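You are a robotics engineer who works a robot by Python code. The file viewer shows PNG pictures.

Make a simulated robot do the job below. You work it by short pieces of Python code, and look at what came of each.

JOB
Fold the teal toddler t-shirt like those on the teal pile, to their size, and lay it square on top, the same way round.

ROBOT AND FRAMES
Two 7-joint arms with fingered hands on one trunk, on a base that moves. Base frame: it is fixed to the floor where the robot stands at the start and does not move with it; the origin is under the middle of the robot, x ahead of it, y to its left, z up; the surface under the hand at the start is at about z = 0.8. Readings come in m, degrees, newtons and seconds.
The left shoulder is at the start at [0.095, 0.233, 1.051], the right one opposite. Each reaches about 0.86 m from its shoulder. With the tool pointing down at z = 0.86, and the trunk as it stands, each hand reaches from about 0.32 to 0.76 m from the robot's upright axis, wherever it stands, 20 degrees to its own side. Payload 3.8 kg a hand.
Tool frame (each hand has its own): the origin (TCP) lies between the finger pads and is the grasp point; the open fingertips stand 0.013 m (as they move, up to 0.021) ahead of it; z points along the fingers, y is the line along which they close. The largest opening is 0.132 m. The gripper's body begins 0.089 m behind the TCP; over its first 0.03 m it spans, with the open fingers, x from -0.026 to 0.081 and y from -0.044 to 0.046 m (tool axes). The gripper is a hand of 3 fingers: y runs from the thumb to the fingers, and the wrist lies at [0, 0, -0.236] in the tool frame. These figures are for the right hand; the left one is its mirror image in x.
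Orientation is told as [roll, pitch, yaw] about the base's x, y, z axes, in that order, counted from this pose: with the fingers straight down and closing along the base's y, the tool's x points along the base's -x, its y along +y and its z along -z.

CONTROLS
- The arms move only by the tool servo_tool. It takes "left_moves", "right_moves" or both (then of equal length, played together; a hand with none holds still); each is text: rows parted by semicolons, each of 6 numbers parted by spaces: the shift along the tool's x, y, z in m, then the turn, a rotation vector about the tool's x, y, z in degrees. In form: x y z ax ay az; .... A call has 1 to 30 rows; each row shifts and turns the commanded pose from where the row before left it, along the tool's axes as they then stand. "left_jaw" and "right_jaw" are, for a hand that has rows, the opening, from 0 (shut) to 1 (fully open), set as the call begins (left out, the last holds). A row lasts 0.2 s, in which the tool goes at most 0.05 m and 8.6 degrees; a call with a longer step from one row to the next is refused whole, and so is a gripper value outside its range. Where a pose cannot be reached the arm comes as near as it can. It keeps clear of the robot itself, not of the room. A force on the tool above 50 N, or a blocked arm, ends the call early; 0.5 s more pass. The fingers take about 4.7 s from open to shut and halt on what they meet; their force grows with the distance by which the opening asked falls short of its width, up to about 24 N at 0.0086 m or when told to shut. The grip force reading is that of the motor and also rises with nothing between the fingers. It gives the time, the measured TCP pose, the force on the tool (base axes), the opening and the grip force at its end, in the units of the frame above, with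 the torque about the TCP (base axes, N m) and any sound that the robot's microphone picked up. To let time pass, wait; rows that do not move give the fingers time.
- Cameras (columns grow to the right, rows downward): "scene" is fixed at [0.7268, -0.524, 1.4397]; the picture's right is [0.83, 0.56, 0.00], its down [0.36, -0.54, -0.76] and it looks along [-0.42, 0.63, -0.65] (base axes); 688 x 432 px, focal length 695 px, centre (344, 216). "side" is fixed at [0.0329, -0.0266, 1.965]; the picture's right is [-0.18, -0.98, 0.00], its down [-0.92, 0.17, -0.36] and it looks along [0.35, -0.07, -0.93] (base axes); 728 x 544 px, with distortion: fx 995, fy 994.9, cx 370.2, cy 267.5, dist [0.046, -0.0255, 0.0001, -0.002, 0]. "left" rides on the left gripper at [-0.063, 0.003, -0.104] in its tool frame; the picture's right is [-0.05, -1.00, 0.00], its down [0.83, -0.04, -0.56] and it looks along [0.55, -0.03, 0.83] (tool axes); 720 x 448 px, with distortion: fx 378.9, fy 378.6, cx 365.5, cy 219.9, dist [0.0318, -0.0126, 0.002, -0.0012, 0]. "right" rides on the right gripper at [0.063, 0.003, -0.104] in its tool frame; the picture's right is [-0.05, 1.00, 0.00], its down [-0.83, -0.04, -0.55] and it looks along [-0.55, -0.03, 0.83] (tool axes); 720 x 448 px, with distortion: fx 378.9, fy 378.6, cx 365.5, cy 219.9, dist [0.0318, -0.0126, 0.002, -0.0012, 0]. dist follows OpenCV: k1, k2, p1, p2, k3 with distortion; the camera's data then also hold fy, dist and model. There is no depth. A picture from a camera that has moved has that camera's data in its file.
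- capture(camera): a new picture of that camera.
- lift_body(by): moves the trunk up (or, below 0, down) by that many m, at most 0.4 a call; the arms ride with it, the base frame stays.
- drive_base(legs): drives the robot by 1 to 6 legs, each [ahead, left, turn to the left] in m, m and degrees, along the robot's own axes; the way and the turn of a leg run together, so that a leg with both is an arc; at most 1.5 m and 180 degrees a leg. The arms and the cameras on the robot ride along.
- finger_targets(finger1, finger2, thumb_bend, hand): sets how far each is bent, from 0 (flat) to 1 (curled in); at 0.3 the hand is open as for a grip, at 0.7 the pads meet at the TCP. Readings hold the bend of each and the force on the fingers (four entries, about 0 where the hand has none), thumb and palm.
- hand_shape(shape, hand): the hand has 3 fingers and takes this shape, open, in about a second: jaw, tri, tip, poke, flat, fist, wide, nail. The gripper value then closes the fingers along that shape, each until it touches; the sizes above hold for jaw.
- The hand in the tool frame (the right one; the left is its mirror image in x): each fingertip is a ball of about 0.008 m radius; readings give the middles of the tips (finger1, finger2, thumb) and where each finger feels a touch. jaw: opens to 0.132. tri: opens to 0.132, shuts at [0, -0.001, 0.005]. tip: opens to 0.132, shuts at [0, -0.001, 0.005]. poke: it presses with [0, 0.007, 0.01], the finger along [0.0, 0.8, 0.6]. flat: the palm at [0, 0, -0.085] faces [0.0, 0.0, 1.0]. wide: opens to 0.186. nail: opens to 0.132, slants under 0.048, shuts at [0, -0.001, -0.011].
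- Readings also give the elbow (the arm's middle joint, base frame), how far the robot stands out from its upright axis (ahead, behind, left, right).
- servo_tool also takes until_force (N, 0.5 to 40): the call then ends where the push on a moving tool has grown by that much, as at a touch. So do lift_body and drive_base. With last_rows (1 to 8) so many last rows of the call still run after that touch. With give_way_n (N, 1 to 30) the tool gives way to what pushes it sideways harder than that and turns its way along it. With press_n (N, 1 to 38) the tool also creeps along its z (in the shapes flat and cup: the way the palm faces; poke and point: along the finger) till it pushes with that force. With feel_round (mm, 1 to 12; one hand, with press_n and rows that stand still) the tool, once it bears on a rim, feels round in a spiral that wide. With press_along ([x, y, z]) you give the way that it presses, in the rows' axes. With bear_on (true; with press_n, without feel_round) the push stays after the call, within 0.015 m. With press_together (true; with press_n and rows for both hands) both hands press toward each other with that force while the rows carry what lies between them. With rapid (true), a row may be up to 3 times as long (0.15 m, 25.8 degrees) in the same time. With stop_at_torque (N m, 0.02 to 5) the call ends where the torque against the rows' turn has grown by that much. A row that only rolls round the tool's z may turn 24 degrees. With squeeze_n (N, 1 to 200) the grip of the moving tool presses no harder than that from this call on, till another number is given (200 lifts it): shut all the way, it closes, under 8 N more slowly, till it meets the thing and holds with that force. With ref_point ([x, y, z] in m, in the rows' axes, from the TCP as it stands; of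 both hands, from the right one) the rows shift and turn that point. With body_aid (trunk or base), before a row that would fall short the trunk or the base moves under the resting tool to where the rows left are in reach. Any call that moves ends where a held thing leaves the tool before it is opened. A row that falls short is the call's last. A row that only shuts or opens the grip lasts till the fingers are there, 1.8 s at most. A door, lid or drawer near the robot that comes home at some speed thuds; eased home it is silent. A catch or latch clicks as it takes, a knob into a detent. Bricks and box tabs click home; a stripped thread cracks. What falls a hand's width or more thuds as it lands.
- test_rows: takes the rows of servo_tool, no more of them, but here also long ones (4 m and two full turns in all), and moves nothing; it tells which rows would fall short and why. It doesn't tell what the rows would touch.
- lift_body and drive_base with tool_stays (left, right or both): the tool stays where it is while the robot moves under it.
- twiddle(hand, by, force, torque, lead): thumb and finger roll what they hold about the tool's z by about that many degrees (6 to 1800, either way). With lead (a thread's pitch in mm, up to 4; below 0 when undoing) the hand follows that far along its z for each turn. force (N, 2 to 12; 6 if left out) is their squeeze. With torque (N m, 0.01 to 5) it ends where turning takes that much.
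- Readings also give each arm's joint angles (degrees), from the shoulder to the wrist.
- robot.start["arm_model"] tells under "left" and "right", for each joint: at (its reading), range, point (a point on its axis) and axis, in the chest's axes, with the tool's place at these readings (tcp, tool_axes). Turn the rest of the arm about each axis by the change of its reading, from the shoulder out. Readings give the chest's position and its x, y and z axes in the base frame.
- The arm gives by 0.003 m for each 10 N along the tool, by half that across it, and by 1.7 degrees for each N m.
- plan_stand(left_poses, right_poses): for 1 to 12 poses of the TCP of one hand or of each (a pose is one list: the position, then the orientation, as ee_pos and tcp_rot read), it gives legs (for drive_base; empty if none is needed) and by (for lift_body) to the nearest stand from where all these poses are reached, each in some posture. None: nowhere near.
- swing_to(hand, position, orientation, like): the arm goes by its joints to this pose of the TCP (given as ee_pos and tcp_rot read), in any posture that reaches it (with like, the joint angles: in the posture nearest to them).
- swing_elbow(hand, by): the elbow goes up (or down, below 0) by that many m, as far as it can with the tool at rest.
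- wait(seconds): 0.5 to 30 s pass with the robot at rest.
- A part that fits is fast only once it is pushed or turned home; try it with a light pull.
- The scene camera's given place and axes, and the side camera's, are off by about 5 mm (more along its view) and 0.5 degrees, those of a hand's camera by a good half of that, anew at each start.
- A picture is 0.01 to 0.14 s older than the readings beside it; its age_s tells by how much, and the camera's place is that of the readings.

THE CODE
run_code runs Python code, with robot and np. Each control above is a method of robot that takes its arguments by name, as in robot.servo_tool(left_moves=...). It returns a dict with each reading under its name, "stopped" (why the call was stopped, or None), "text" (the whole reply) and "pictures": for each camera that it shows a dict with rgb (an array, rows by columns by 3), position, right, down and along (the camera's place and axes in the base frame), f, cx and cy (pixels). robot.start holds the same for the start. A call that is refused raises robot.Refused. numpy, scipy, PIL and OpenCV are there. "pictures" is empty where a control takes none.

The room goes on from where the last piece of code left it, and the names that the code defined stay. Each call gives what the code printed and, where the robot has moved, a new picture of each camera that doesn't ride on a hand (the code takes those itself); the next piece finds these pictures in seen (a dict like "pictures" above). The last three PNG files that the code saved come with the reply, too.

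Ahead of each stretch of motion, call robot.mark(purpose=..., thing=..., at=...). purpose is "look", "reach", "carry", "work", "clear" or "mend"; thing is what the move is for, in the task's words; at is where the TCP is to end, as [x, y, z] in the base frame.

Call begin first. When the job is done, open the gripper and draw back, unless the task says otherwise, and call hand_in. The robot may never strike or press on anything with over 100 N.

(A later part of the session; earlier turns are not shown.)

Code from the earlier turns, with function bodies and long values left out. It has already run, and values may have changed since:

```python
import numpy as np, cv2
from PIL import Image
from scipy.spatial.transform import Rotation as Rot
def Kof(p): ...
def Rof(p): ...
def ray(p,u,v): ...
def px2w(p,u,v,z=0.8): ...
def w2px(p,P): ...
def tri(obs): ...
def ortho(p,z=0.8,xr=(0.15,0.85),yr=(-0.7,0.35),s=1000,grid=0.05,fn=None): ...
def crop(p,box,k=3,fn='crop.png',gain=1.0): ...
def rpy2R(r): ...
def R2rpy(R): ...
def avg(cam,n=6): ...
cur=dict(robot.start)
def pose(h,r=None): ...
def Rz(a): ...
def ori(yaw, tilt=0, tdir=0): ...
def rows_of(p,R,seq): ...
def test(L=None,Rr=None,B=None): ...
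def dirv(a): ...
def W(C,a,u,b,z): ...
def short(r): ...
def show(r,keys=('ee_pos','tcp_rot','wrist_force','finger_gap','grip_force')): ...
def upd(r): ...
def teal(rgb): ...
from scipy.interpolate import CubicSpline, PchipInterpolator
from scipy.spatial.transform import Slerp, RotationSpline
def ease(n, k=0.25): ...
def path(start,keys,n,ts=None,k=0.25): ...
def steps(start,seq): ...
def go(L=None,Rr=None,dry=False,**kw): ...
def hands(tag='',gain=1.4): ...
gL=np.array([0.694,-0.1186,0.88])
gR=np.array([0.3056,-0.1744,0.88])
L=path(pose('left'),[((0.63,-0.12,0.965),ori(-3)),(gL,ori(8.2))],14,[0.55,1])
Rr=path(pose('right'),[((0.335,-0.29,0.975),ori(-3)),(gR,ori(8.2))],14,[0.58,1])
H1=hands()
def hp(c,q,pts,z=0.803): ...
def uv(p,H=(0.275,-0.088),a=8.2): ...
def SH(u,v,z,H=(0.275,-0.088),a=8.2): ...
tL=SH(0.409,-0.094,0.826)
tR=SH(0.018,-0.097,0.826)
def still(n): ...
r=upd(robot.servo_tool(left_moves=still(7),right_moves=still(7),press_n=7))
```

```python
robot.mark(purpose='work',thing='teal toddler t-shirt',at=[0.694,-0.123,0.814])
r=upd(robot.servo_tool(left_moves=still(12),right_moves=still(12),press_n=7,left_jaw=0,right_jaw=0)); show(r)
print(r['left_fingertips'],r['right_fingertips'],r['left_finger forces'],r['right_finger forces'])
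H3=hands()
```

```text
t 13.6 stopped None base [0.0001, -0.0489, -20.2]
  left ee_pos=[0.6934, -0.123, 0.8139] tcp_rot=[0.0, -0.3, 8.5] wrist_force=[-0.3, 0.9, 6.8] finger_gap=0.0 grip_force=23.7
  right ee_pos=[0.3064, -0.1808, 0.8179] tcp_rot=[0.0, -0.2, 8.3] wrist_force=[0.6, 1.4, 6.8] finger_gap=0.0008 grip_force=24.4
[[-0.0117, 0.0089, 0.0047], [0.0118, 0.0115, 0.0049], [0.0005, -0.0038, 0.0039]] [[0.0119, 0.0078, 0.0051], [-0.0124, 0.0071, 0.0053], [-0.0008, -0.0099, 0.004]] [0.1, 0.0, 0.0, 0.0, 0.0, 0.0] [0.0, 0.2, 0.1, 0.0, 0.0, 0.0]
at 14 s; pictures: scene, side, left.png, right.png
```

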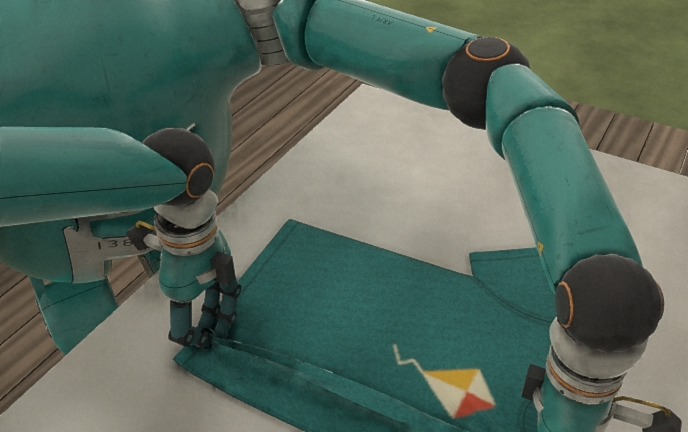

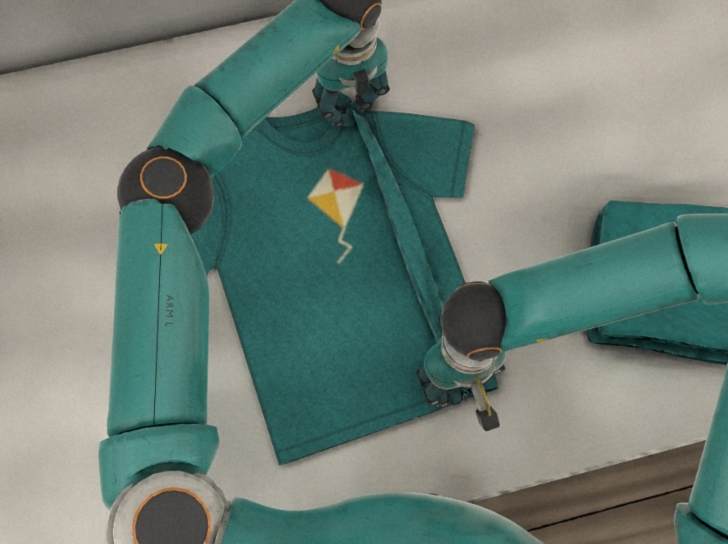

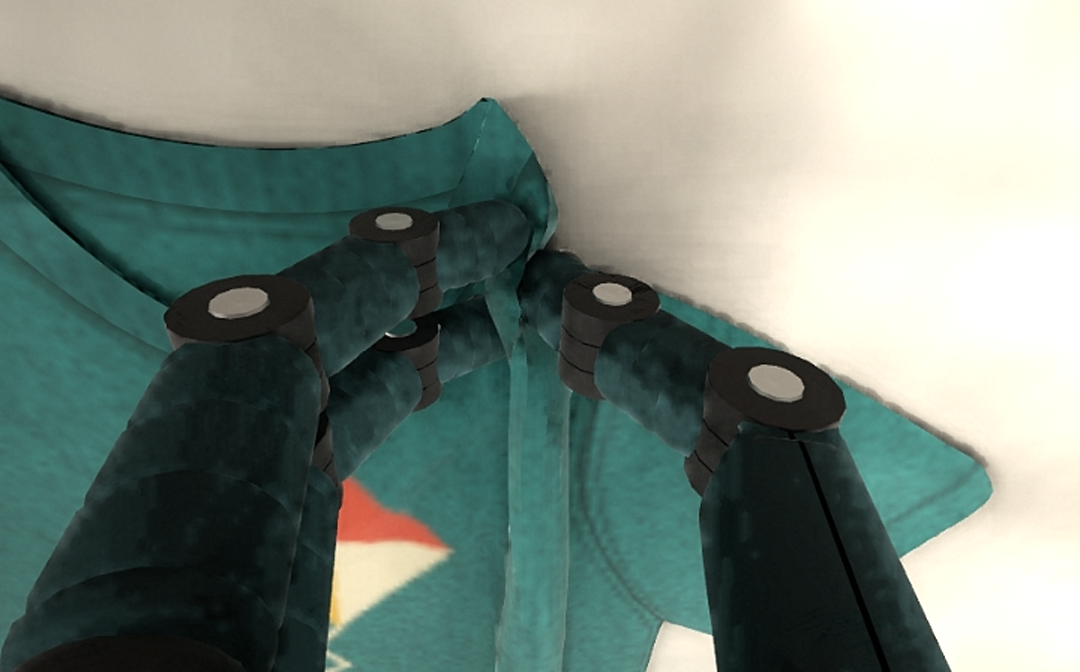

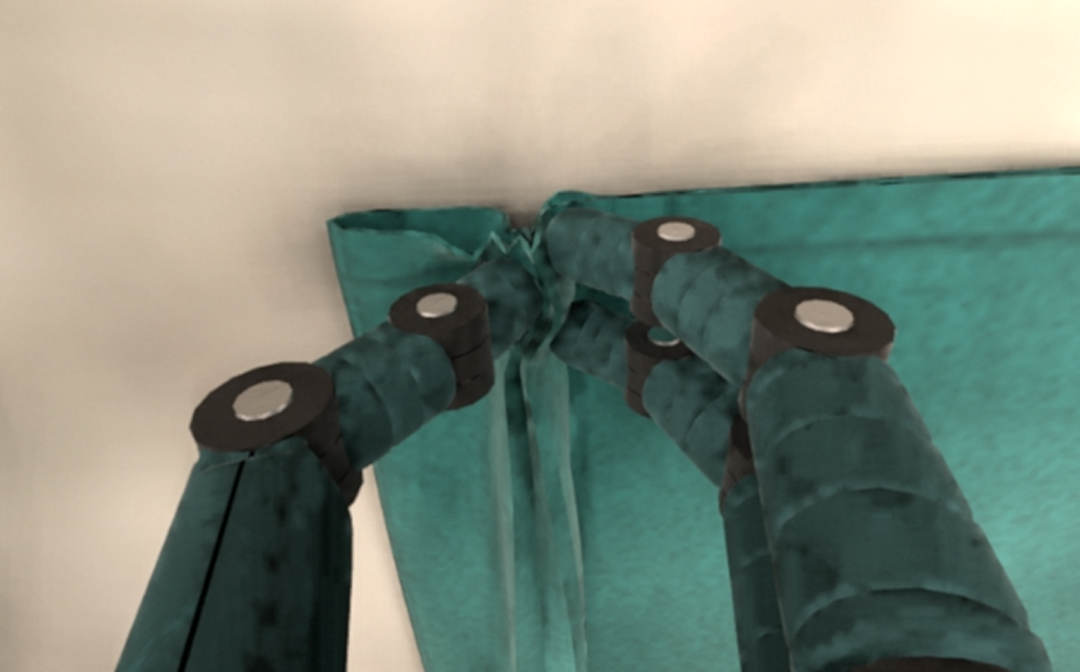

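```python
pL,RL=pose('left'); pR,RR=pose('right')
zoff={'left':0.8141-0.816,'right':0.8176-0.816}
D=np.linalg.norm((pL-pR)[:2]); M0=(pL+pR)/2; a0=np.degrees(np.arctan2(*(pL-pR)[[1,0]])); print(D,M0,a0)
def pair(M,a,tl,tr,D=D):
    M=np.array(M,float)
    return (M+dirv(a)*D/2+[0,0,zoff['left']],tl),(M-dirv(a)*D/2+[0,0,zoff['right']],tr)
l,rr=pair((0.497,-0.135,0.90),a0+1,ori(9),ori(9.5))
robot.mark(purpose='work',thing='teal toddler t-shirt',at=list(map(float,l[0])))
r=go(path(pose('left'),[l],8),path(pose('right'),[rr],8))
H4=hands()
```

```text
0.39129252484554317 [ 0.4999 -0.1519  0.8159] 8.494563868668454
t 15.6 stopped None base [0.0001, -0.0489, -20.2]
  left ee_pos=[0.6901, -0.1029, 0.8937] tcp_rot=[0.0, -0.1, 8.5] wrist_force=[-0.5, -0.2, -0.1] finger_gap=0.0 grip_force=23.9
  right ee_pos=[0.3048, -0.1678, 0.8986] tcp_rot=[0.3, 0.1, 9.3] wrist_force=[0.4, 0.1, -0.9] finger_gap=0.0008 grip_force=23.5
  err left [ 0.0001 -0.0002 -0.0044] 0.5
  err right [ 0.0008 -0.0005 -0.003 ] 0.4
at 16 s; pictures: scene, side, left.png, right.png
```

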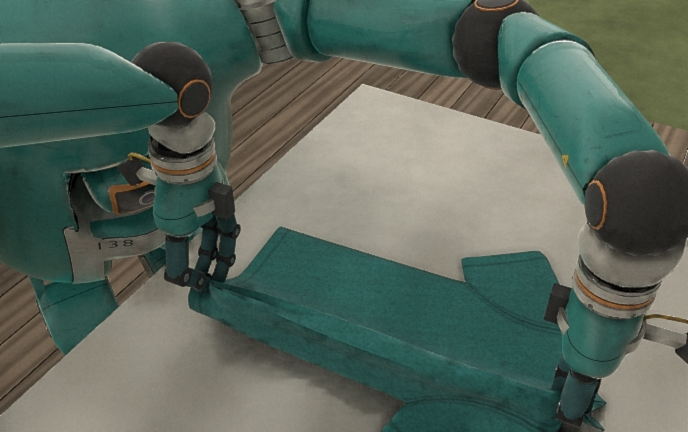

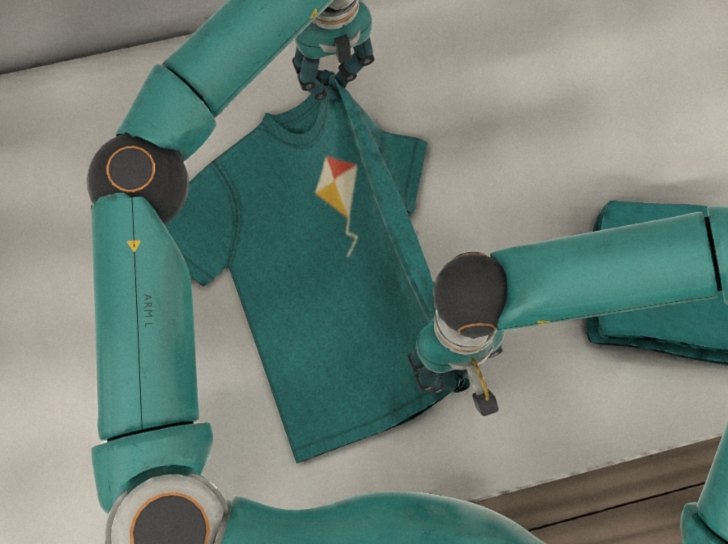

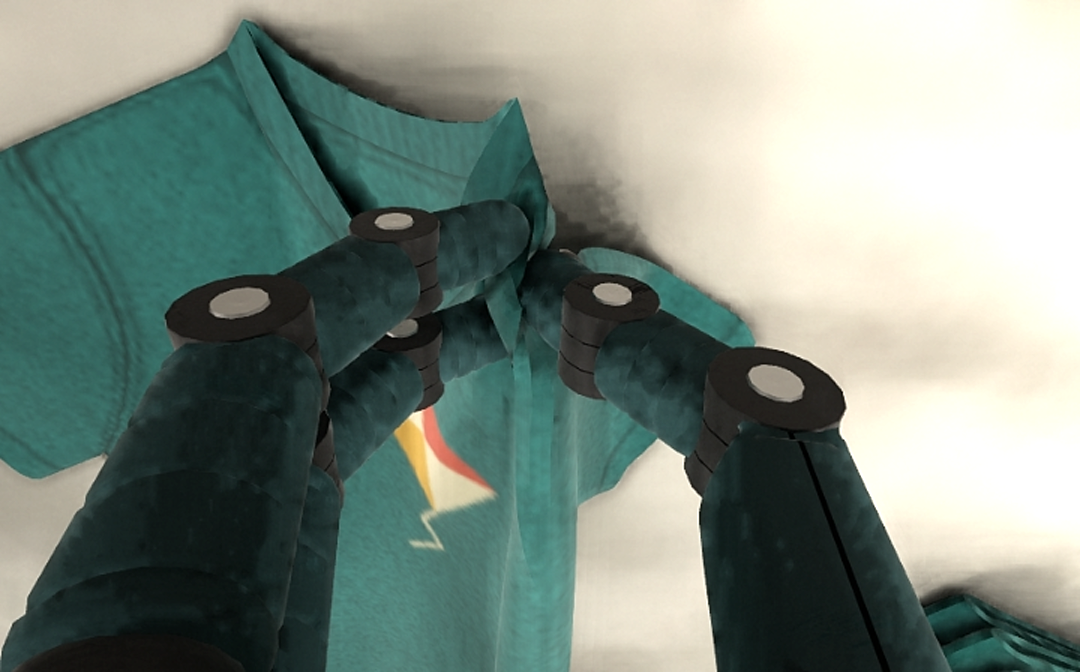

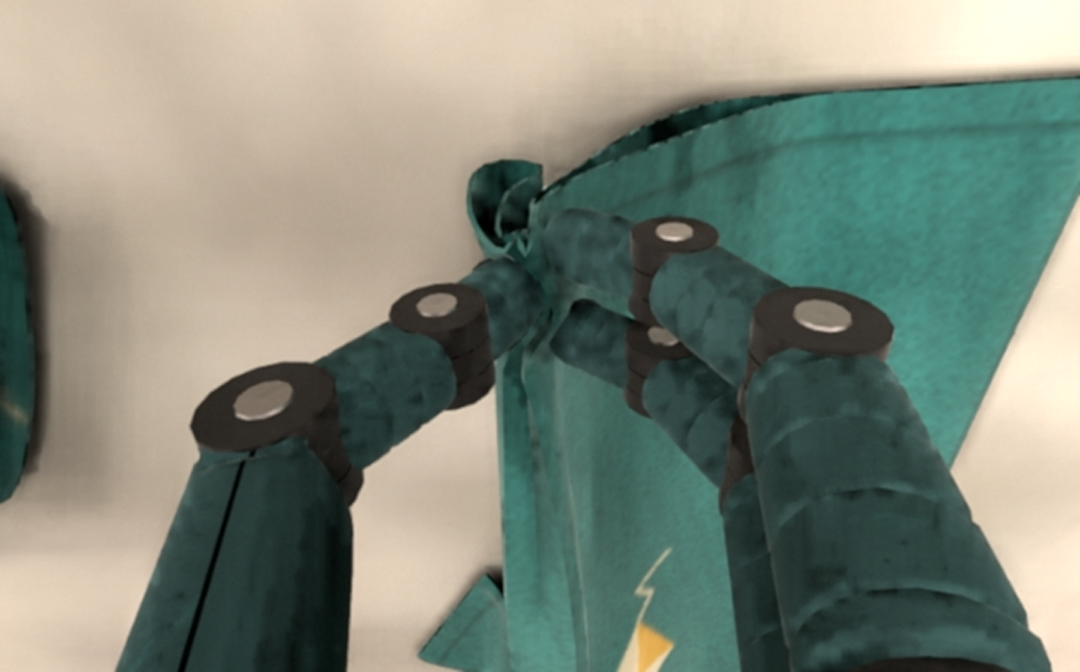

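```python
C=(0.49,-0.075); a1=78.; f1=a1-90
def kp(M,a,t):
    return pair(M,a,ori(a,t,f1),ori(a,t,f1))
K=[kp((0.525,-0.11,1.03),26,12),kp((0.62,-0.11,1.135),53,30),kp(W(C,a1,-0.011,0.265,1.165),a1,45)]
def pairpath(keys,n,ts,k=0.25,D=D):
    # keys: (M,a,RL,RR); keeps the hands D apart
    pl,Rl=pose('left'); pr,Rr_=pose('right')
    m0=(pl+pr)/2; aa=np.degrees(np.arctan2(*(pl-pr)[[1,0]])); D0=np.linalg.norm((pl-pr)[:2]); dz0=(pl-pr)[2]
    ts=np.array([0]+list(ts),float); s=np.clip(ease(n,k),0,1)
    X=np.array([list(m0)+[aa]]+[list(q[0])+[q[1]] for q in keys])
    f=CubicSpline(ts,X,bc_type='natural')(s)
    gl=Slerp(ts,Rot.from_matrix([Rl]+[q[2] for q in keys]))(s).as_matrix(); gr=Slerp(ts,Rot.from_matrix([Rr_]+[q[3] for q in keys]))(s).as_matrix()
    L=[];Rr=[]
    for i in range(n):
        d=D0+(D-D0)*s[i]; dz=dz0+(zoff['left']-zoff['right']-dz0)*s[i]
        e=dirv(f[i,3])*d/2+[0,0,dz/2]
        L.append((f[i,:3]+e,gl[i])); Rr.append((f[i,:3]-e,gr[i]))
    return L,Rr
def kk(M,a,t,tr=None): return (np.array(M,float),a,ori(a,t,f1),ori(a,t if tr is None else tr,f1))
L,Rr=pairpath([kk((0.525,-0.11,1.03),26,12),kk((0.62,-0.11,1.135),53,30),kk(W(C,a1,-0.011,0.265,1.165),a1,45)],28,[0.33,0.67,1])
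go(L,Rr,dry=True); print(L[-1][0],Rr[-1][0])
```

```text
left 28 [0.021 4.148]
right 28 [0.029 4.148]
every row is in reach
[0.78759923 0.0505147  1.16325   ] [ 0.70624494 -0.33222714  1.16675   ]
at 16 s; pictures: scene, side
```

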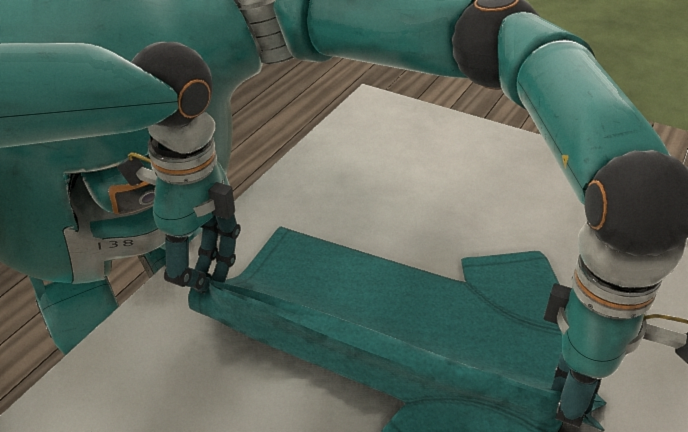

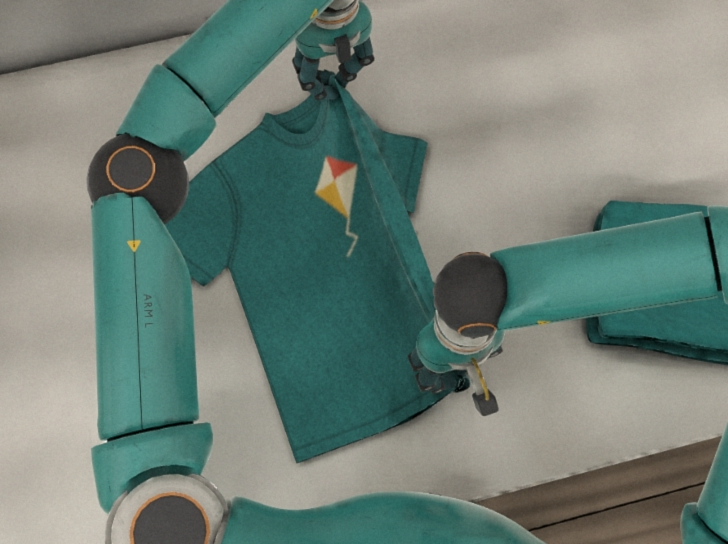

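```python
robot.mark(purpose='work',thing='teal toddler t-shirt',at=list(map(float,L[-1][0])))
r=go(L,Rr); print(r['left_joint angles'],r['right_joint angles'],r['chest position'])
H5=hands()
```

```text
t 21.9 stopped None base [0.0001, -0.0489, -20.2]
  left ee_pos=[0.7883, 0.0516, 1.1625] tcp_rot=[-44.9, 0.2, 78.4] wrist_force=[-0.5, 0.2, -1.1] finger_gap=0.0 grip_force=24.1
  right ee_pos=[0.7067, -0.3312, 1.1651] tcp_rot=[-44.8, 0.4, 78.0] wrist_force=[0.2, 0.4, -1.0] finger_gap=0.0006 grip_force=23.5
  err left [ 0.0007  0.0011 -0.0008] 0.5
  err right [ 0.0005  0.001  -0.0016] 0.4
[139.3, 78.3, -75.3, 72.3, -100.2, 80.6, 33.5] [147.3, 31.6, -80.2, 38.3, -95.9, 74.5, 32.1] [0.045, -0.0677, 1.0402]
at 23 s; pictures: scene, side, left.png, right.png
```

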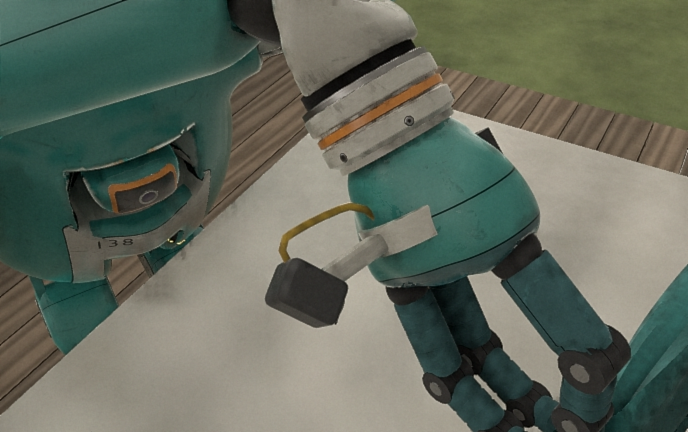

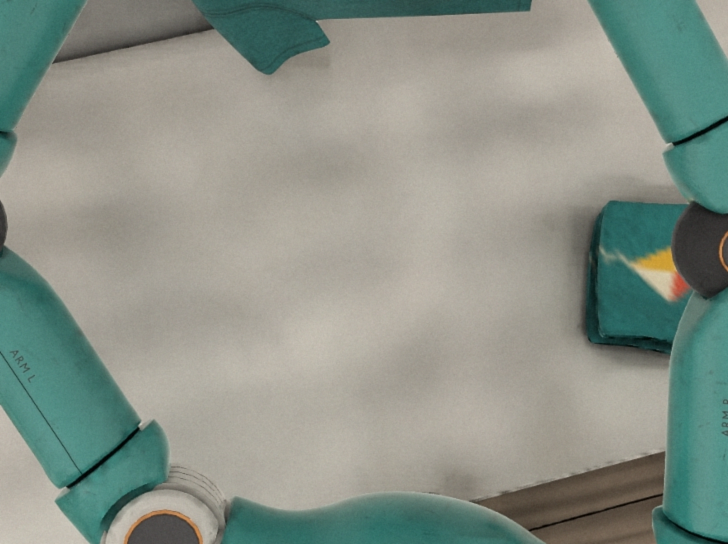

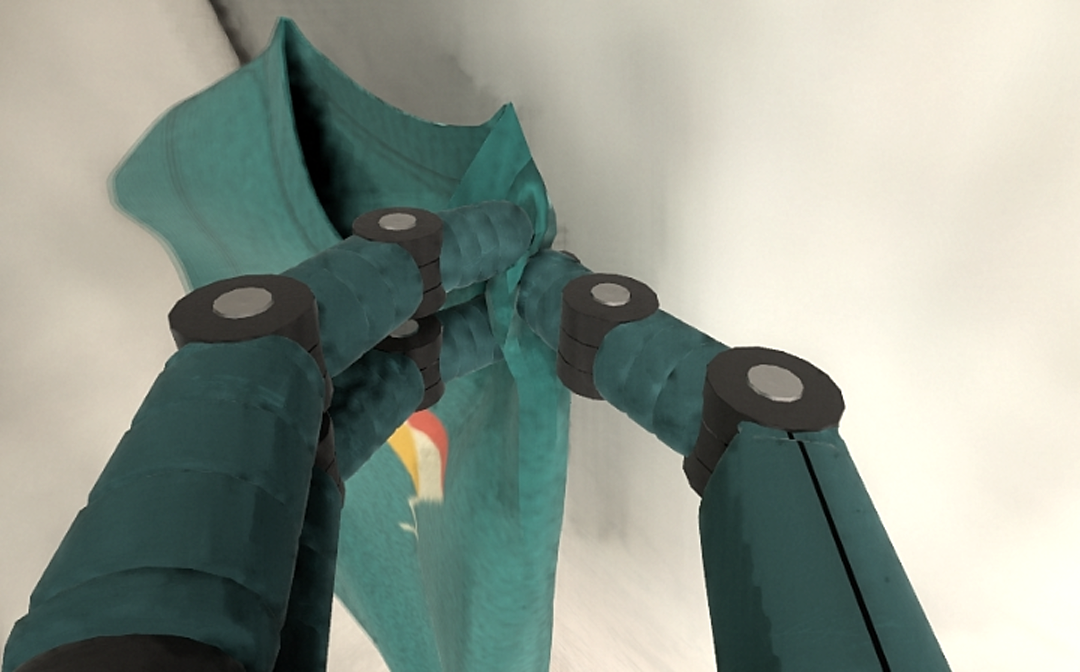

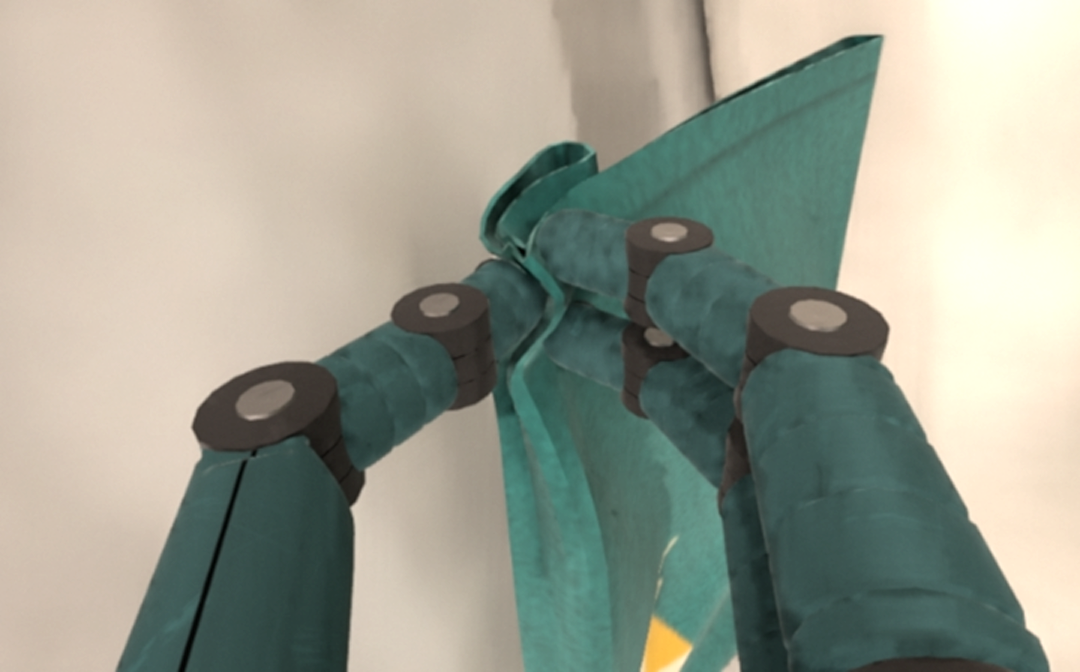

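```python
sd=avg('side',3)
print(tri([(sd,268,73),(H5['left'],108/1.5,185/1.5)]))
print(tri([(sd,531,11),(H5['right'],882/1.5,36/1.5)]))
for z in (0.8,0.82,0.84,0.86): print(z,px2w(sd,268,73,z),px2w(sd,330,42,z))
crop(sd,(170,0,560,110),3,'c1.png',1.5)
```

```text
(array([ 0.7575814 , -0.01915493,  0.81633817]), [np.float64(0.0068), np.float64(0.0068)])
(array([ 0.72604724, -0.35901639,  0.91922852]), [np.float64(0.0014), np.float64(0.0014)])
0.8 [ 0.77261781 -0.02468277  0.8       ] [ 0.80561462 -0.11536599  0.8       ]
0.82 [ 0.75991879 -0.02471568  0.82      ] [ 0.79234913 -0.11384211  0.82      ]
0.84 [ 0.74721977 -0.0247486   0.84      ] [ 0.77908364 -0.11231823  0.84      ]
0.86 [ 0.73452075 -0.02478151  0.86      ] [ 0.76581816 -0.11079435  0.86      ]
at 23 s; pictures: c1.png
```

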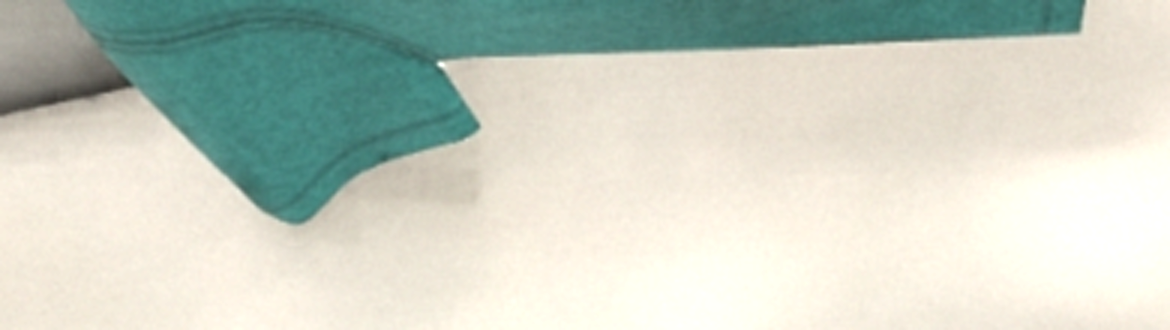

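```python
us=-0.008
L,Rr=pairpath([kk(W(C,a1,us,0.175,1.105),a1,40),kk(W(C,a1,us,0.03,0.965),a1,26),kk(W(C,a1,us,-0.102,0.828),a1,8,12)],28,[0.24,0.62,1])
go(L,Rr,dry=True); print(L[-1][0],Rr[-1][0])
for t in (5,10,15,20):
    L2,R2=pairpath([kk(W(C,a1,us,0.175,1.105),a1,40),kk(W(C,a1,us,0.03,0.965),a1,26),kk(W(C,a1,us,-0.102,0.828),a1,t,t)],28,[0.24,0.62,1]); print(t); go(L2,R2,dry=True)
```

```text
left 28 [0.024 2.065]
right 28 [0.024 1.606]
every row is in reach
[0.4292428  0.12975273 0.82625   ] [ 0.34788851 -0.25298911  0.82975   ]
5
left 28 [0.024 2.409]
right 28 [0.024 2.409]
every row is in reach
10
left 28 [0.024 1.835]
right 28 [0.024 1.835]
every row is in reach
15
left 28 [0.024 1.606]
right 28 [0.024 1.606]
left hand would fall short: row 26, 27 (row 26: joint 4 at its end ; short by 0.012 m and 0.0 degrees; the last pose is in reach with the tr
20
left 28 [0.024 1.606]
right 28 [0.024 1.606]
left hand would fall short: row 23, 24, 25, 26, 27 (row 23: joint 4 at its end ; short by 0.005 m and 0.0 degrees; the last pose is in reach
at 23 s; pictures: scene, side
```

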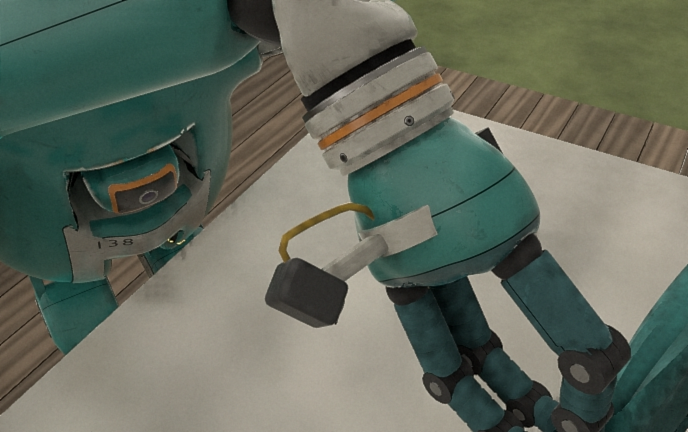

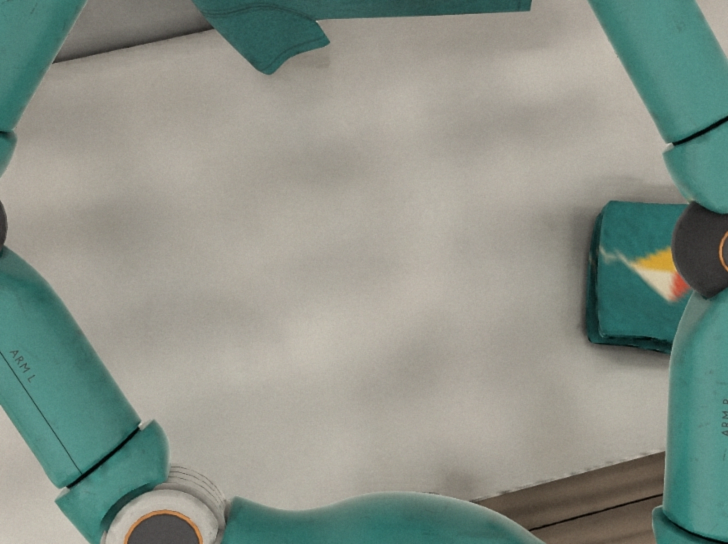

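```python
L,Rr=pairpath([kk(W(C,a1,us,0.175,1.105),a1,40),kk(W(C,a1,us,0.03,0.965),a1,26),kk(W(C,a1,us,-0.102,0.828),a1,10,12)],28,[0.24,0.62,1])
robot.mark(purpose='work',thing='teal toddler t-shirt',at=list(map(float,L[-1][0])))
r=go(L[:16],Rr[:16])
H6=hands()
```

```text
t 26.6 stopped None base [0.0001, -0.0489, -20.2]
  left ee_pos=[0.5702, 0.1007, 0.977] tcp_rot=[-27.1, -0.2, 77.8] wrist_force=[-0.6, 0.0, -0.9] finger_gap=0.0 grip_force=24.0
  right ee_pos=[0.4892, -0.283, 0.9795] tcp_rot=[-27.1, -0.3, 77.9] wrist_force=[-0.2, 0.4, -0.8] finger_gap=0.0004 grip_force=24.5
  err left [-0.      0.0008  0.0008] 0.3
  err right [ 0.0003 -0.0001  0.0002] 0.3
at 28 s; pictures: scene, side, left.png, right.png
```

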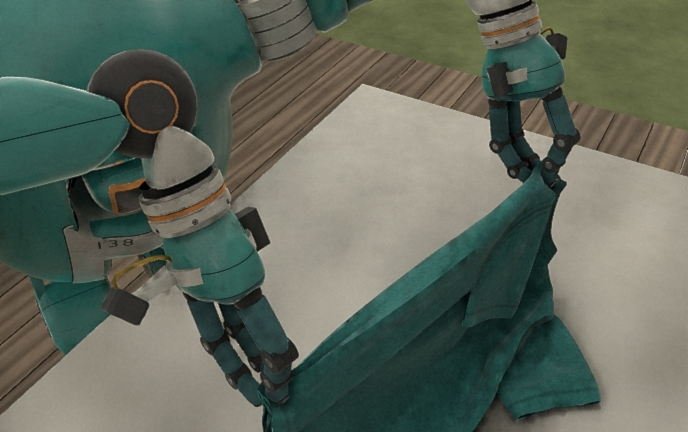

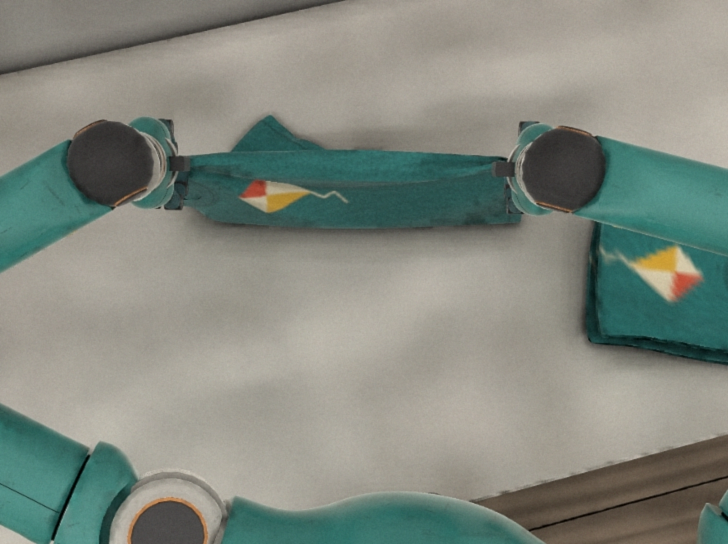

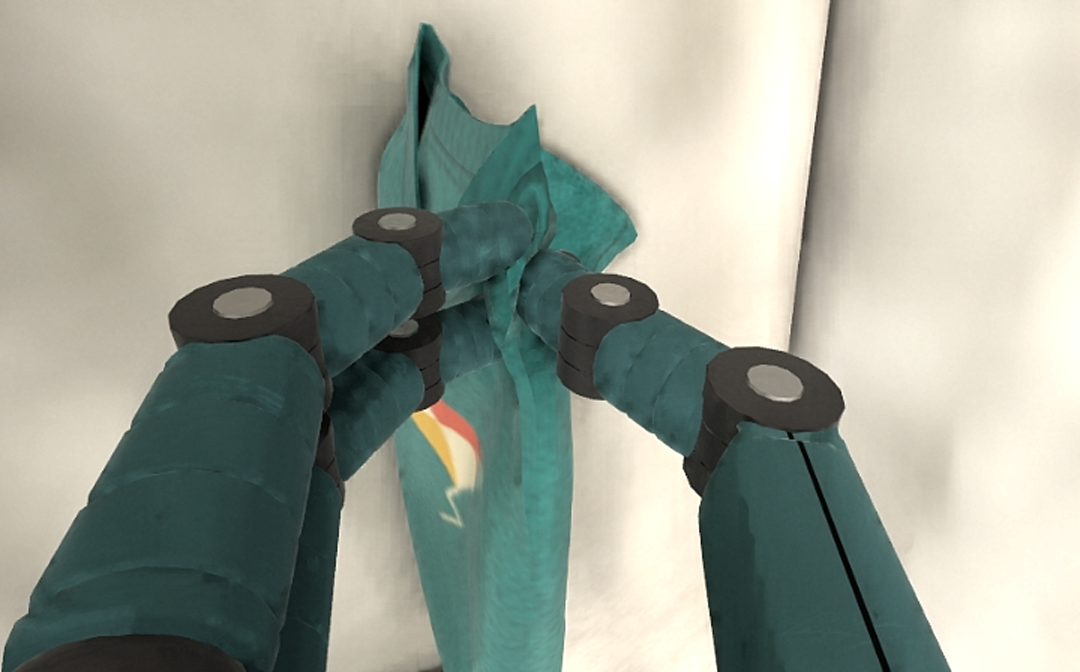

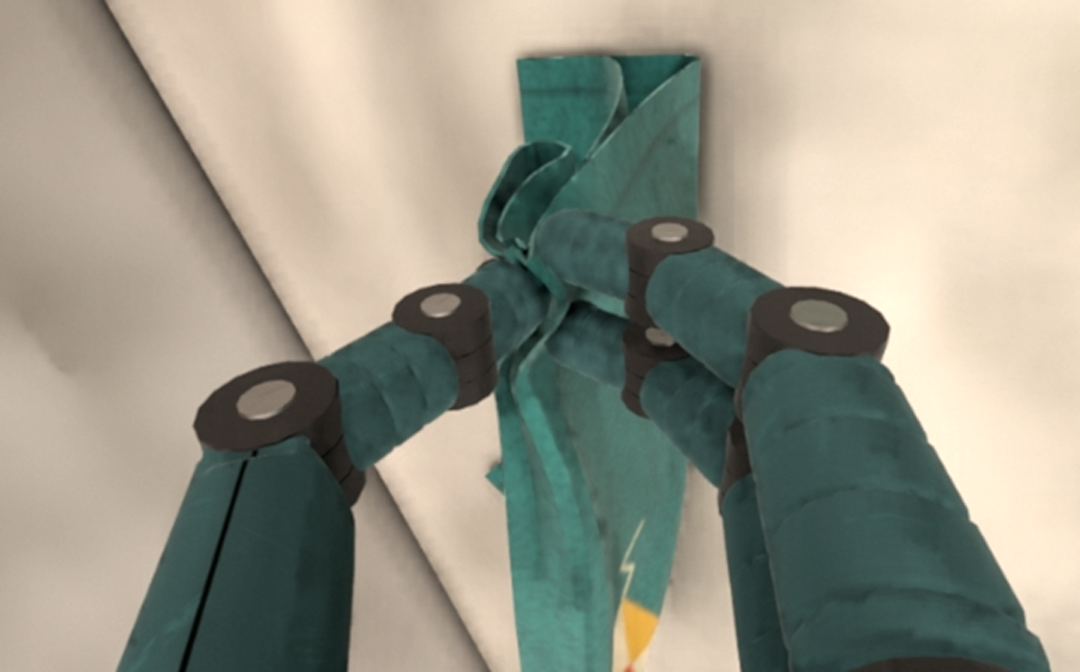

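```python
def ub(p,C_=None,a=None):
    C_=C if C_ is None else C_; a=a1 if a is None else a
    d=np.array(p[:2])-C_; return np.round([d@dirv(a)[:2],d@dirv(a-90)[:2]],4)
print([ub(p) for p in hp('right',H6,[(518,58),(610,56),(700,57)])], ub(pose('right')[0]))
print([ub(p) for p in hp('left',H6,[(637,236)])], ub(pose('left')[0]))
print(ub(px2w(seen['side'],270,115,0.803)+[0.006,0.008,0]),ub(px2w(seen['scene'],600,402,0.803)))
for bb in (-0.102,-0.12,-0.135):
  for t in (0,5):
    L2,R2=pairpath([kk(W(C,a1,us,bb,0.828),a1,t,t+5)],12,[1]); print(bb,t); go(L2,R2,dry=True)
```

```text
[array([-0.2217,  0.149 ]), array([-0.2233,  0.1002]), array([-0.2236,  0.0589])] [-0.2036  0.0425]
[array([0.105 , 0.1988])] [0.1885 0.0419]
[0.1102 0.2042] [0.1125 0.201 ]
-0.102 0
left 12 [0.021 2.738]
right 12 [0.021 2.233]
every row is in reach
-0.102 5
left 12 [0.021 2.233]
right 12 [0.021 1.728]
every row is in reach
-0.12 0
left 12 [0.022 2.738]
right 12 [0.022 2.233]
every row is in reach
-0.12 5
left 12 [0.022 2.233]
right 12 [0.022 1.728]
every row is in reach
-0.135 0
left 12 [0.023 2.738]
right 12 [0.023 2.233]
every row is in reach
-0.135 5
left 12 [0.023 2.233]
right 12 [0.023 1.728]
left hand would fall short: row 11 (row 11: joint 4 at its end ; short by 0.006 m and 0.0 degrees; the last pose is in reach with the trunk
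at 28 s; pictures: scene, side
```

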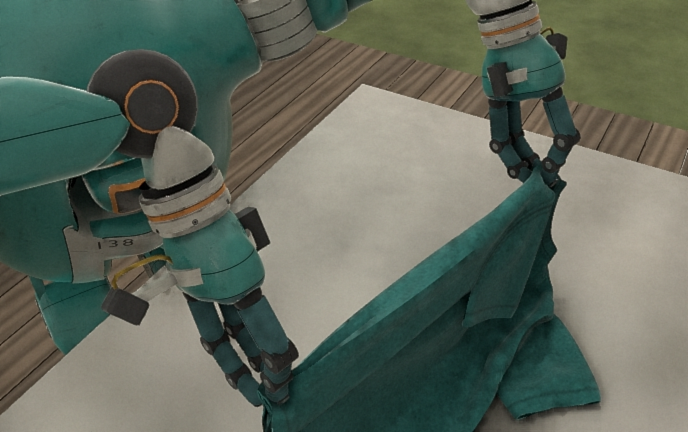

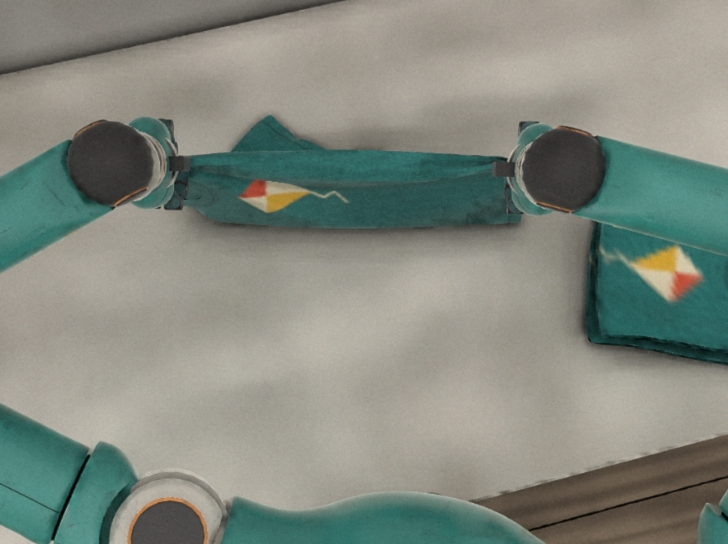

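```python
L,Rr=pairpath([kk(W(C,a1,us,-0.06,0.905),a1,12,16),kk(W(C,a1,us,-0.135,0.828),a1,1,8)],15,[0.55,1])
go(L,Rr,dry=True)
robot.mark(purpose='work',thing='teal toddler t-shirt',at=list(map(float,L[-1][0])))
r=go(L,Rr)
H7=hands()
```

```text
left 15 [0.02  2.233]
right 15 [0.02  1.642]
every row is in reach
t 33.6 stopped None base [0.0001, -0.0489, -20.2]
  left ee_pos=[0.3965, 0.1361, 0.8268] tcp_rot=[-0.9, 0.1, 78.0] wrist_force=[0.1, -0.6, 0.2] finger_gap=0.0 grip_force=24.4
  right ee_pos=[0.3156, -0.2469, 0.8292] tcp_rot=[-8.4, 0.1, 78.3] wrist_force=[0.2, 0.1, -0.4] finger_gap=0.0002 grip_force=23.8
  err left [-0.0005 -0.0005  0.0006] 0.1
  err right [-0.     -0.0008 -0.0005] 0.5
at 34 s; pictures: scene, side, left.png, right.png
```

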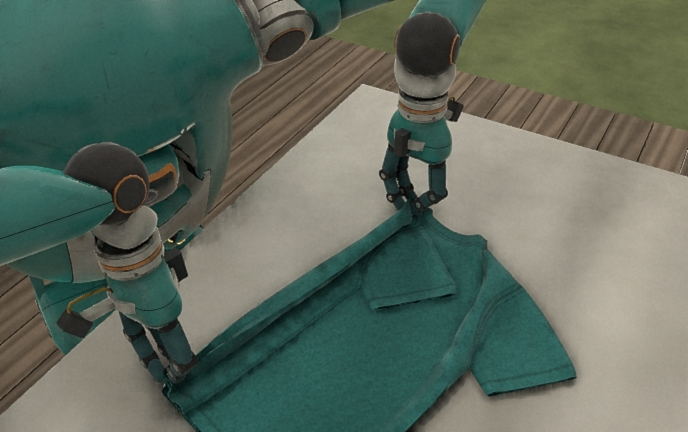

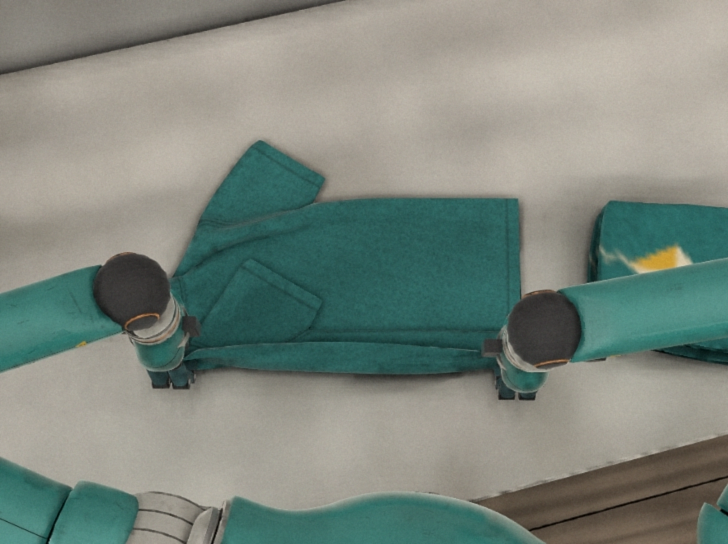

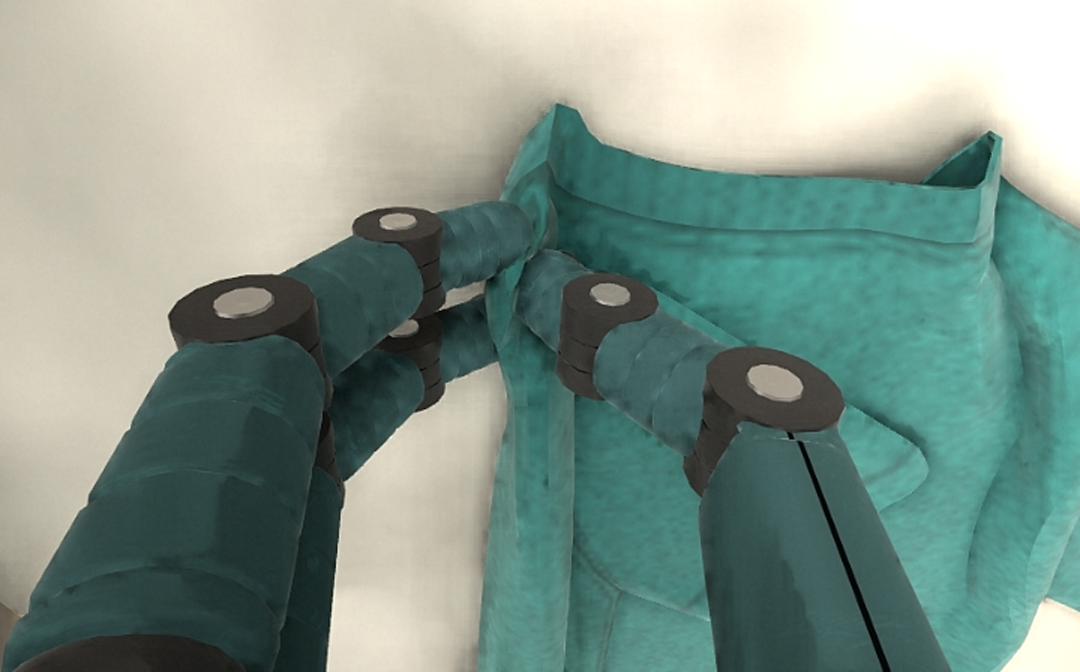

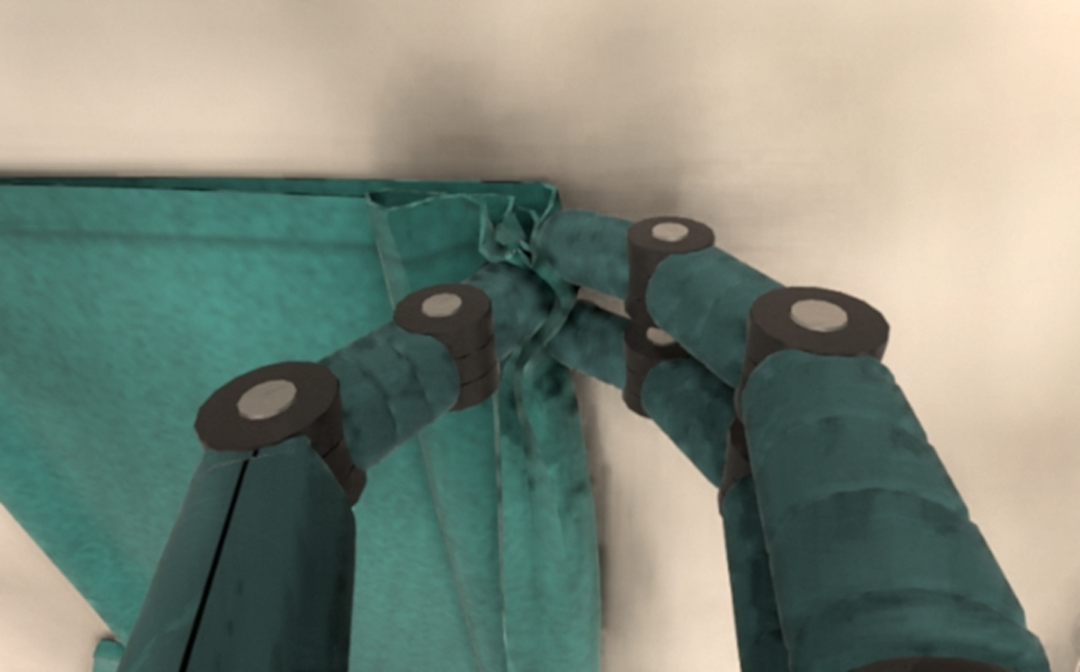

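```python
def ortho2(p,z,C_,a,ur=(-0.3,0.3),br=(-0.25,0.27),s=1700,off=(0,0),fn=None,gain=1.5,grid=0.05):
    H=int((br[1]-br[0])*s); Wd=int((ur[1]-ur[0])*s)
    B=br[1]-(np.arange(H)+.5)/s; U=ur[1]-(np.arange(Wd)+.5)/s
    BB,UU=np.meshgrid(B,U,indexing='ij')
    P=np.array([C_[0]-off[0],C_[1]-off[1],z])+UU.reshape(-1,1)*dirv(a)+BB.reshape(-1,1)*dirv(a-90)
    q=w2px(p,P).astype(np.float32)
    im=cv2.remap(p['rgb'],q[:,0].reshape(H,Wd),q[:,1].reshape(H,Wd),cv2.INTER_CUBIC)
    im=(255*np.clip(im/255.*gain,0,1)**0.9).astype(np.uint8)
    ov=im.copy()
    for b in np.arange(np.ceil(br[0]/grid)*grid,br[1],grid):
        y=int((br[1]-b)*s); cv2.line(ov,(0,y),(Wd,y),(255,0,0),1); [cv2.putText(t,f'{b:.2f}',(2,y-2),0,0.45,(200,0,0),1) for t in (im,ov)]
    for u in np.arange(np.ceil(ur[0]/grid)*grid,ur[1],grid):
        x=int((ur[1]-u)*s); cv2.line(ov,(x,0),(x,H),(255,0,0),1); [cv2.putText(t,f'{u:.2f}',(x+2,12),0,0.45,(200,0,0),1) for t in (im,ov)]
    im=cv2.addWeighted(im,0.75,ov,0.25,0)
    if fn: Image.fromarray(im).save(fn)
    return im
sd=avg('side',4); sc=avg('scene',4)
OS=(0.006,0.008); OC=(0.002,0.0)
ortho2(sd,0.81,C,a1,off=OS,fn='o1.png'); crop(sc,(130,170,600,432),2.5,'c1.png',1.6)
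print(ub(pose('left')[0]),ub(pose('right')[0]))
```

```text
[ 0.187  -0.1353] [-0.2044 -0.1348]
at 34 s; pictures: o1.png, c1.png
```

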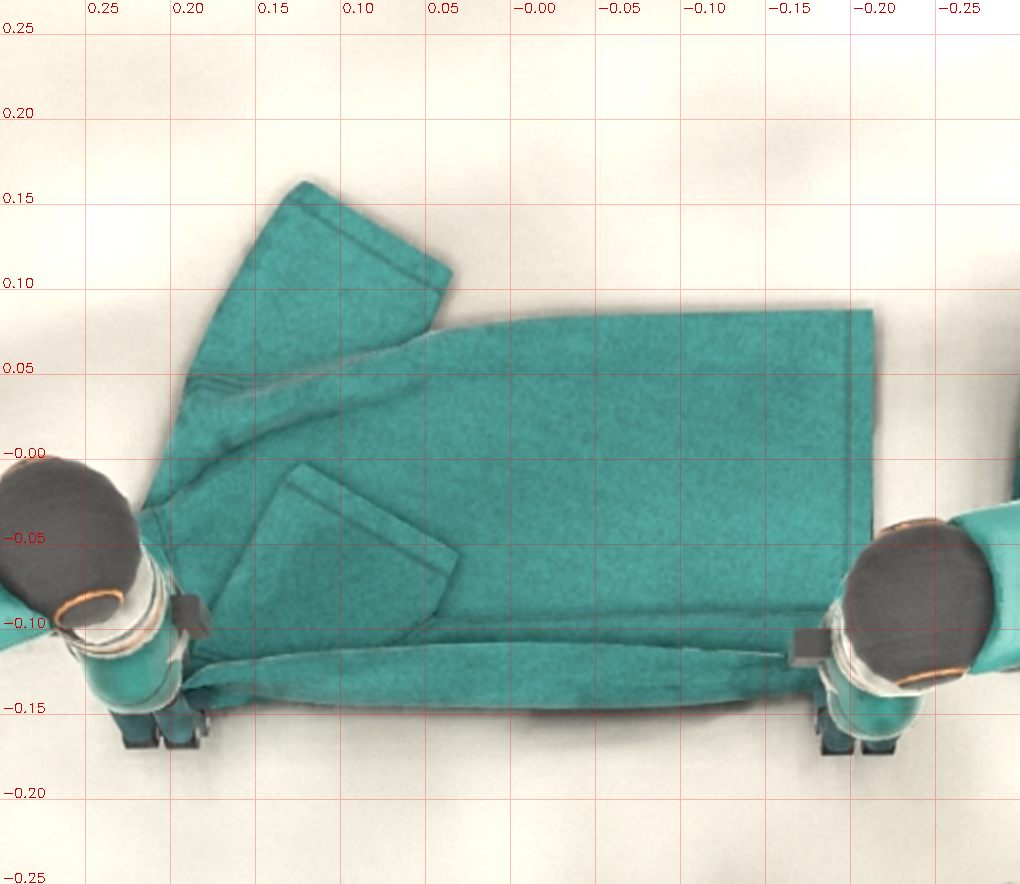

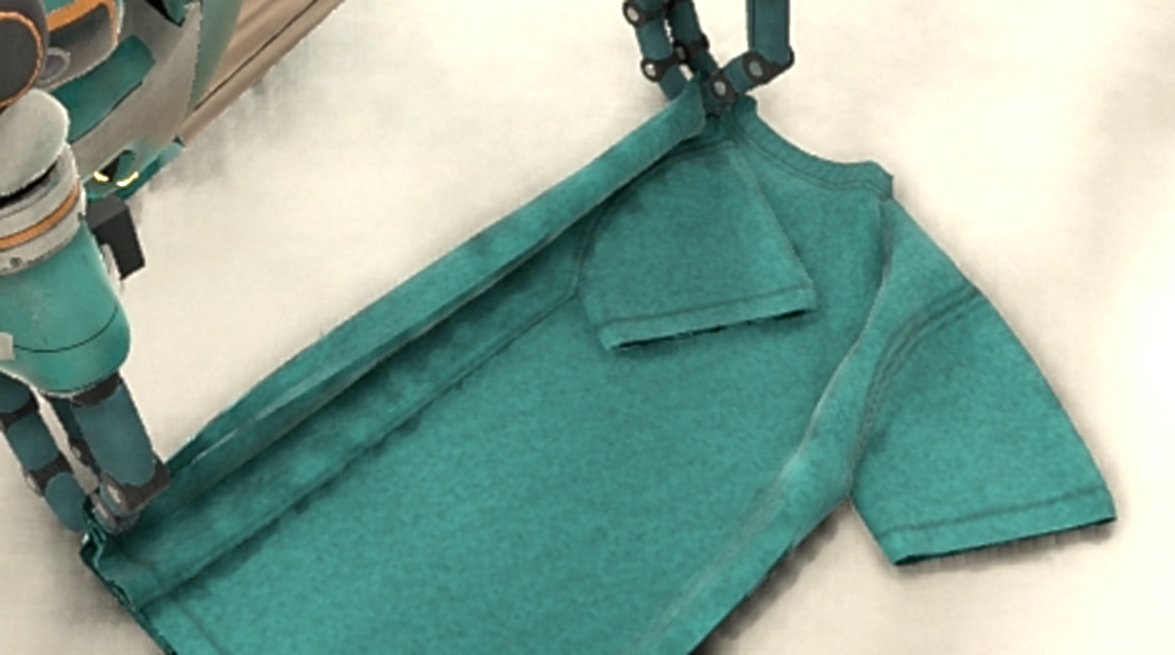

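```python
def sweep(h,u,t0,t1):
    z=zoff[h]
    return path(pose(h),[(W(C,a1,u,-0.152,0.831+z),ori(a1,(2*t0+t1)/3,f1)),(W(C,a1,u,-0.180,0.836+z),ori(a1,(t0+2*t1)/3,f1)),(W(C,a1,u,-0.19,0.875+z),ori(a1,t1,f1))],13,[0.4,0.75,1],k=0.1)
L=sweep('left',0.187,1,-11); Rr=sweep('right',-0.2044,8,-4)
go(L,Rr,dry=True)
robot.mark(purpose='clear',thing='teal toddler t-shirt',at=list(map(float,L[-1][0])))
r=go(L,Rr,left_jaw=0.28,right_jaw=0.28)
H8=hands()
sd=avg('side',4); ortho2(sd,0.806,C,a1,off=OS,fn='o1.png',gain=1.3);
```

```text
left 13 [0.015 1.326]
right 13 [0.015 1.326]
every row is in reach
t 37.0 stopped None base [0.0001, -0.0489, -20.2]
  left ee_pos=[0.3432, 0.1475, 0.8737] tcp_rot=[11.0, 0.2, 78.0] wrist_force=[0.3, -0.3, 0.3] finger_gap=0.037 grip_force=0.1
  right ee_pos=[0.2616, -0.2349, 0.8769] tcp_rot=[4.4, 0.0, 78.0] wrist_force=[-0.4, 0.0, -0.7] finger_gap=0.0372 grip_force=0.2
  err left [0.0002 0.0001 0.0006] 0.2
  err right [-0.0001  0.0005  0.0003] 0.4
at 37 s; pictures: scene, side, left.png, right.png, o1.png
```

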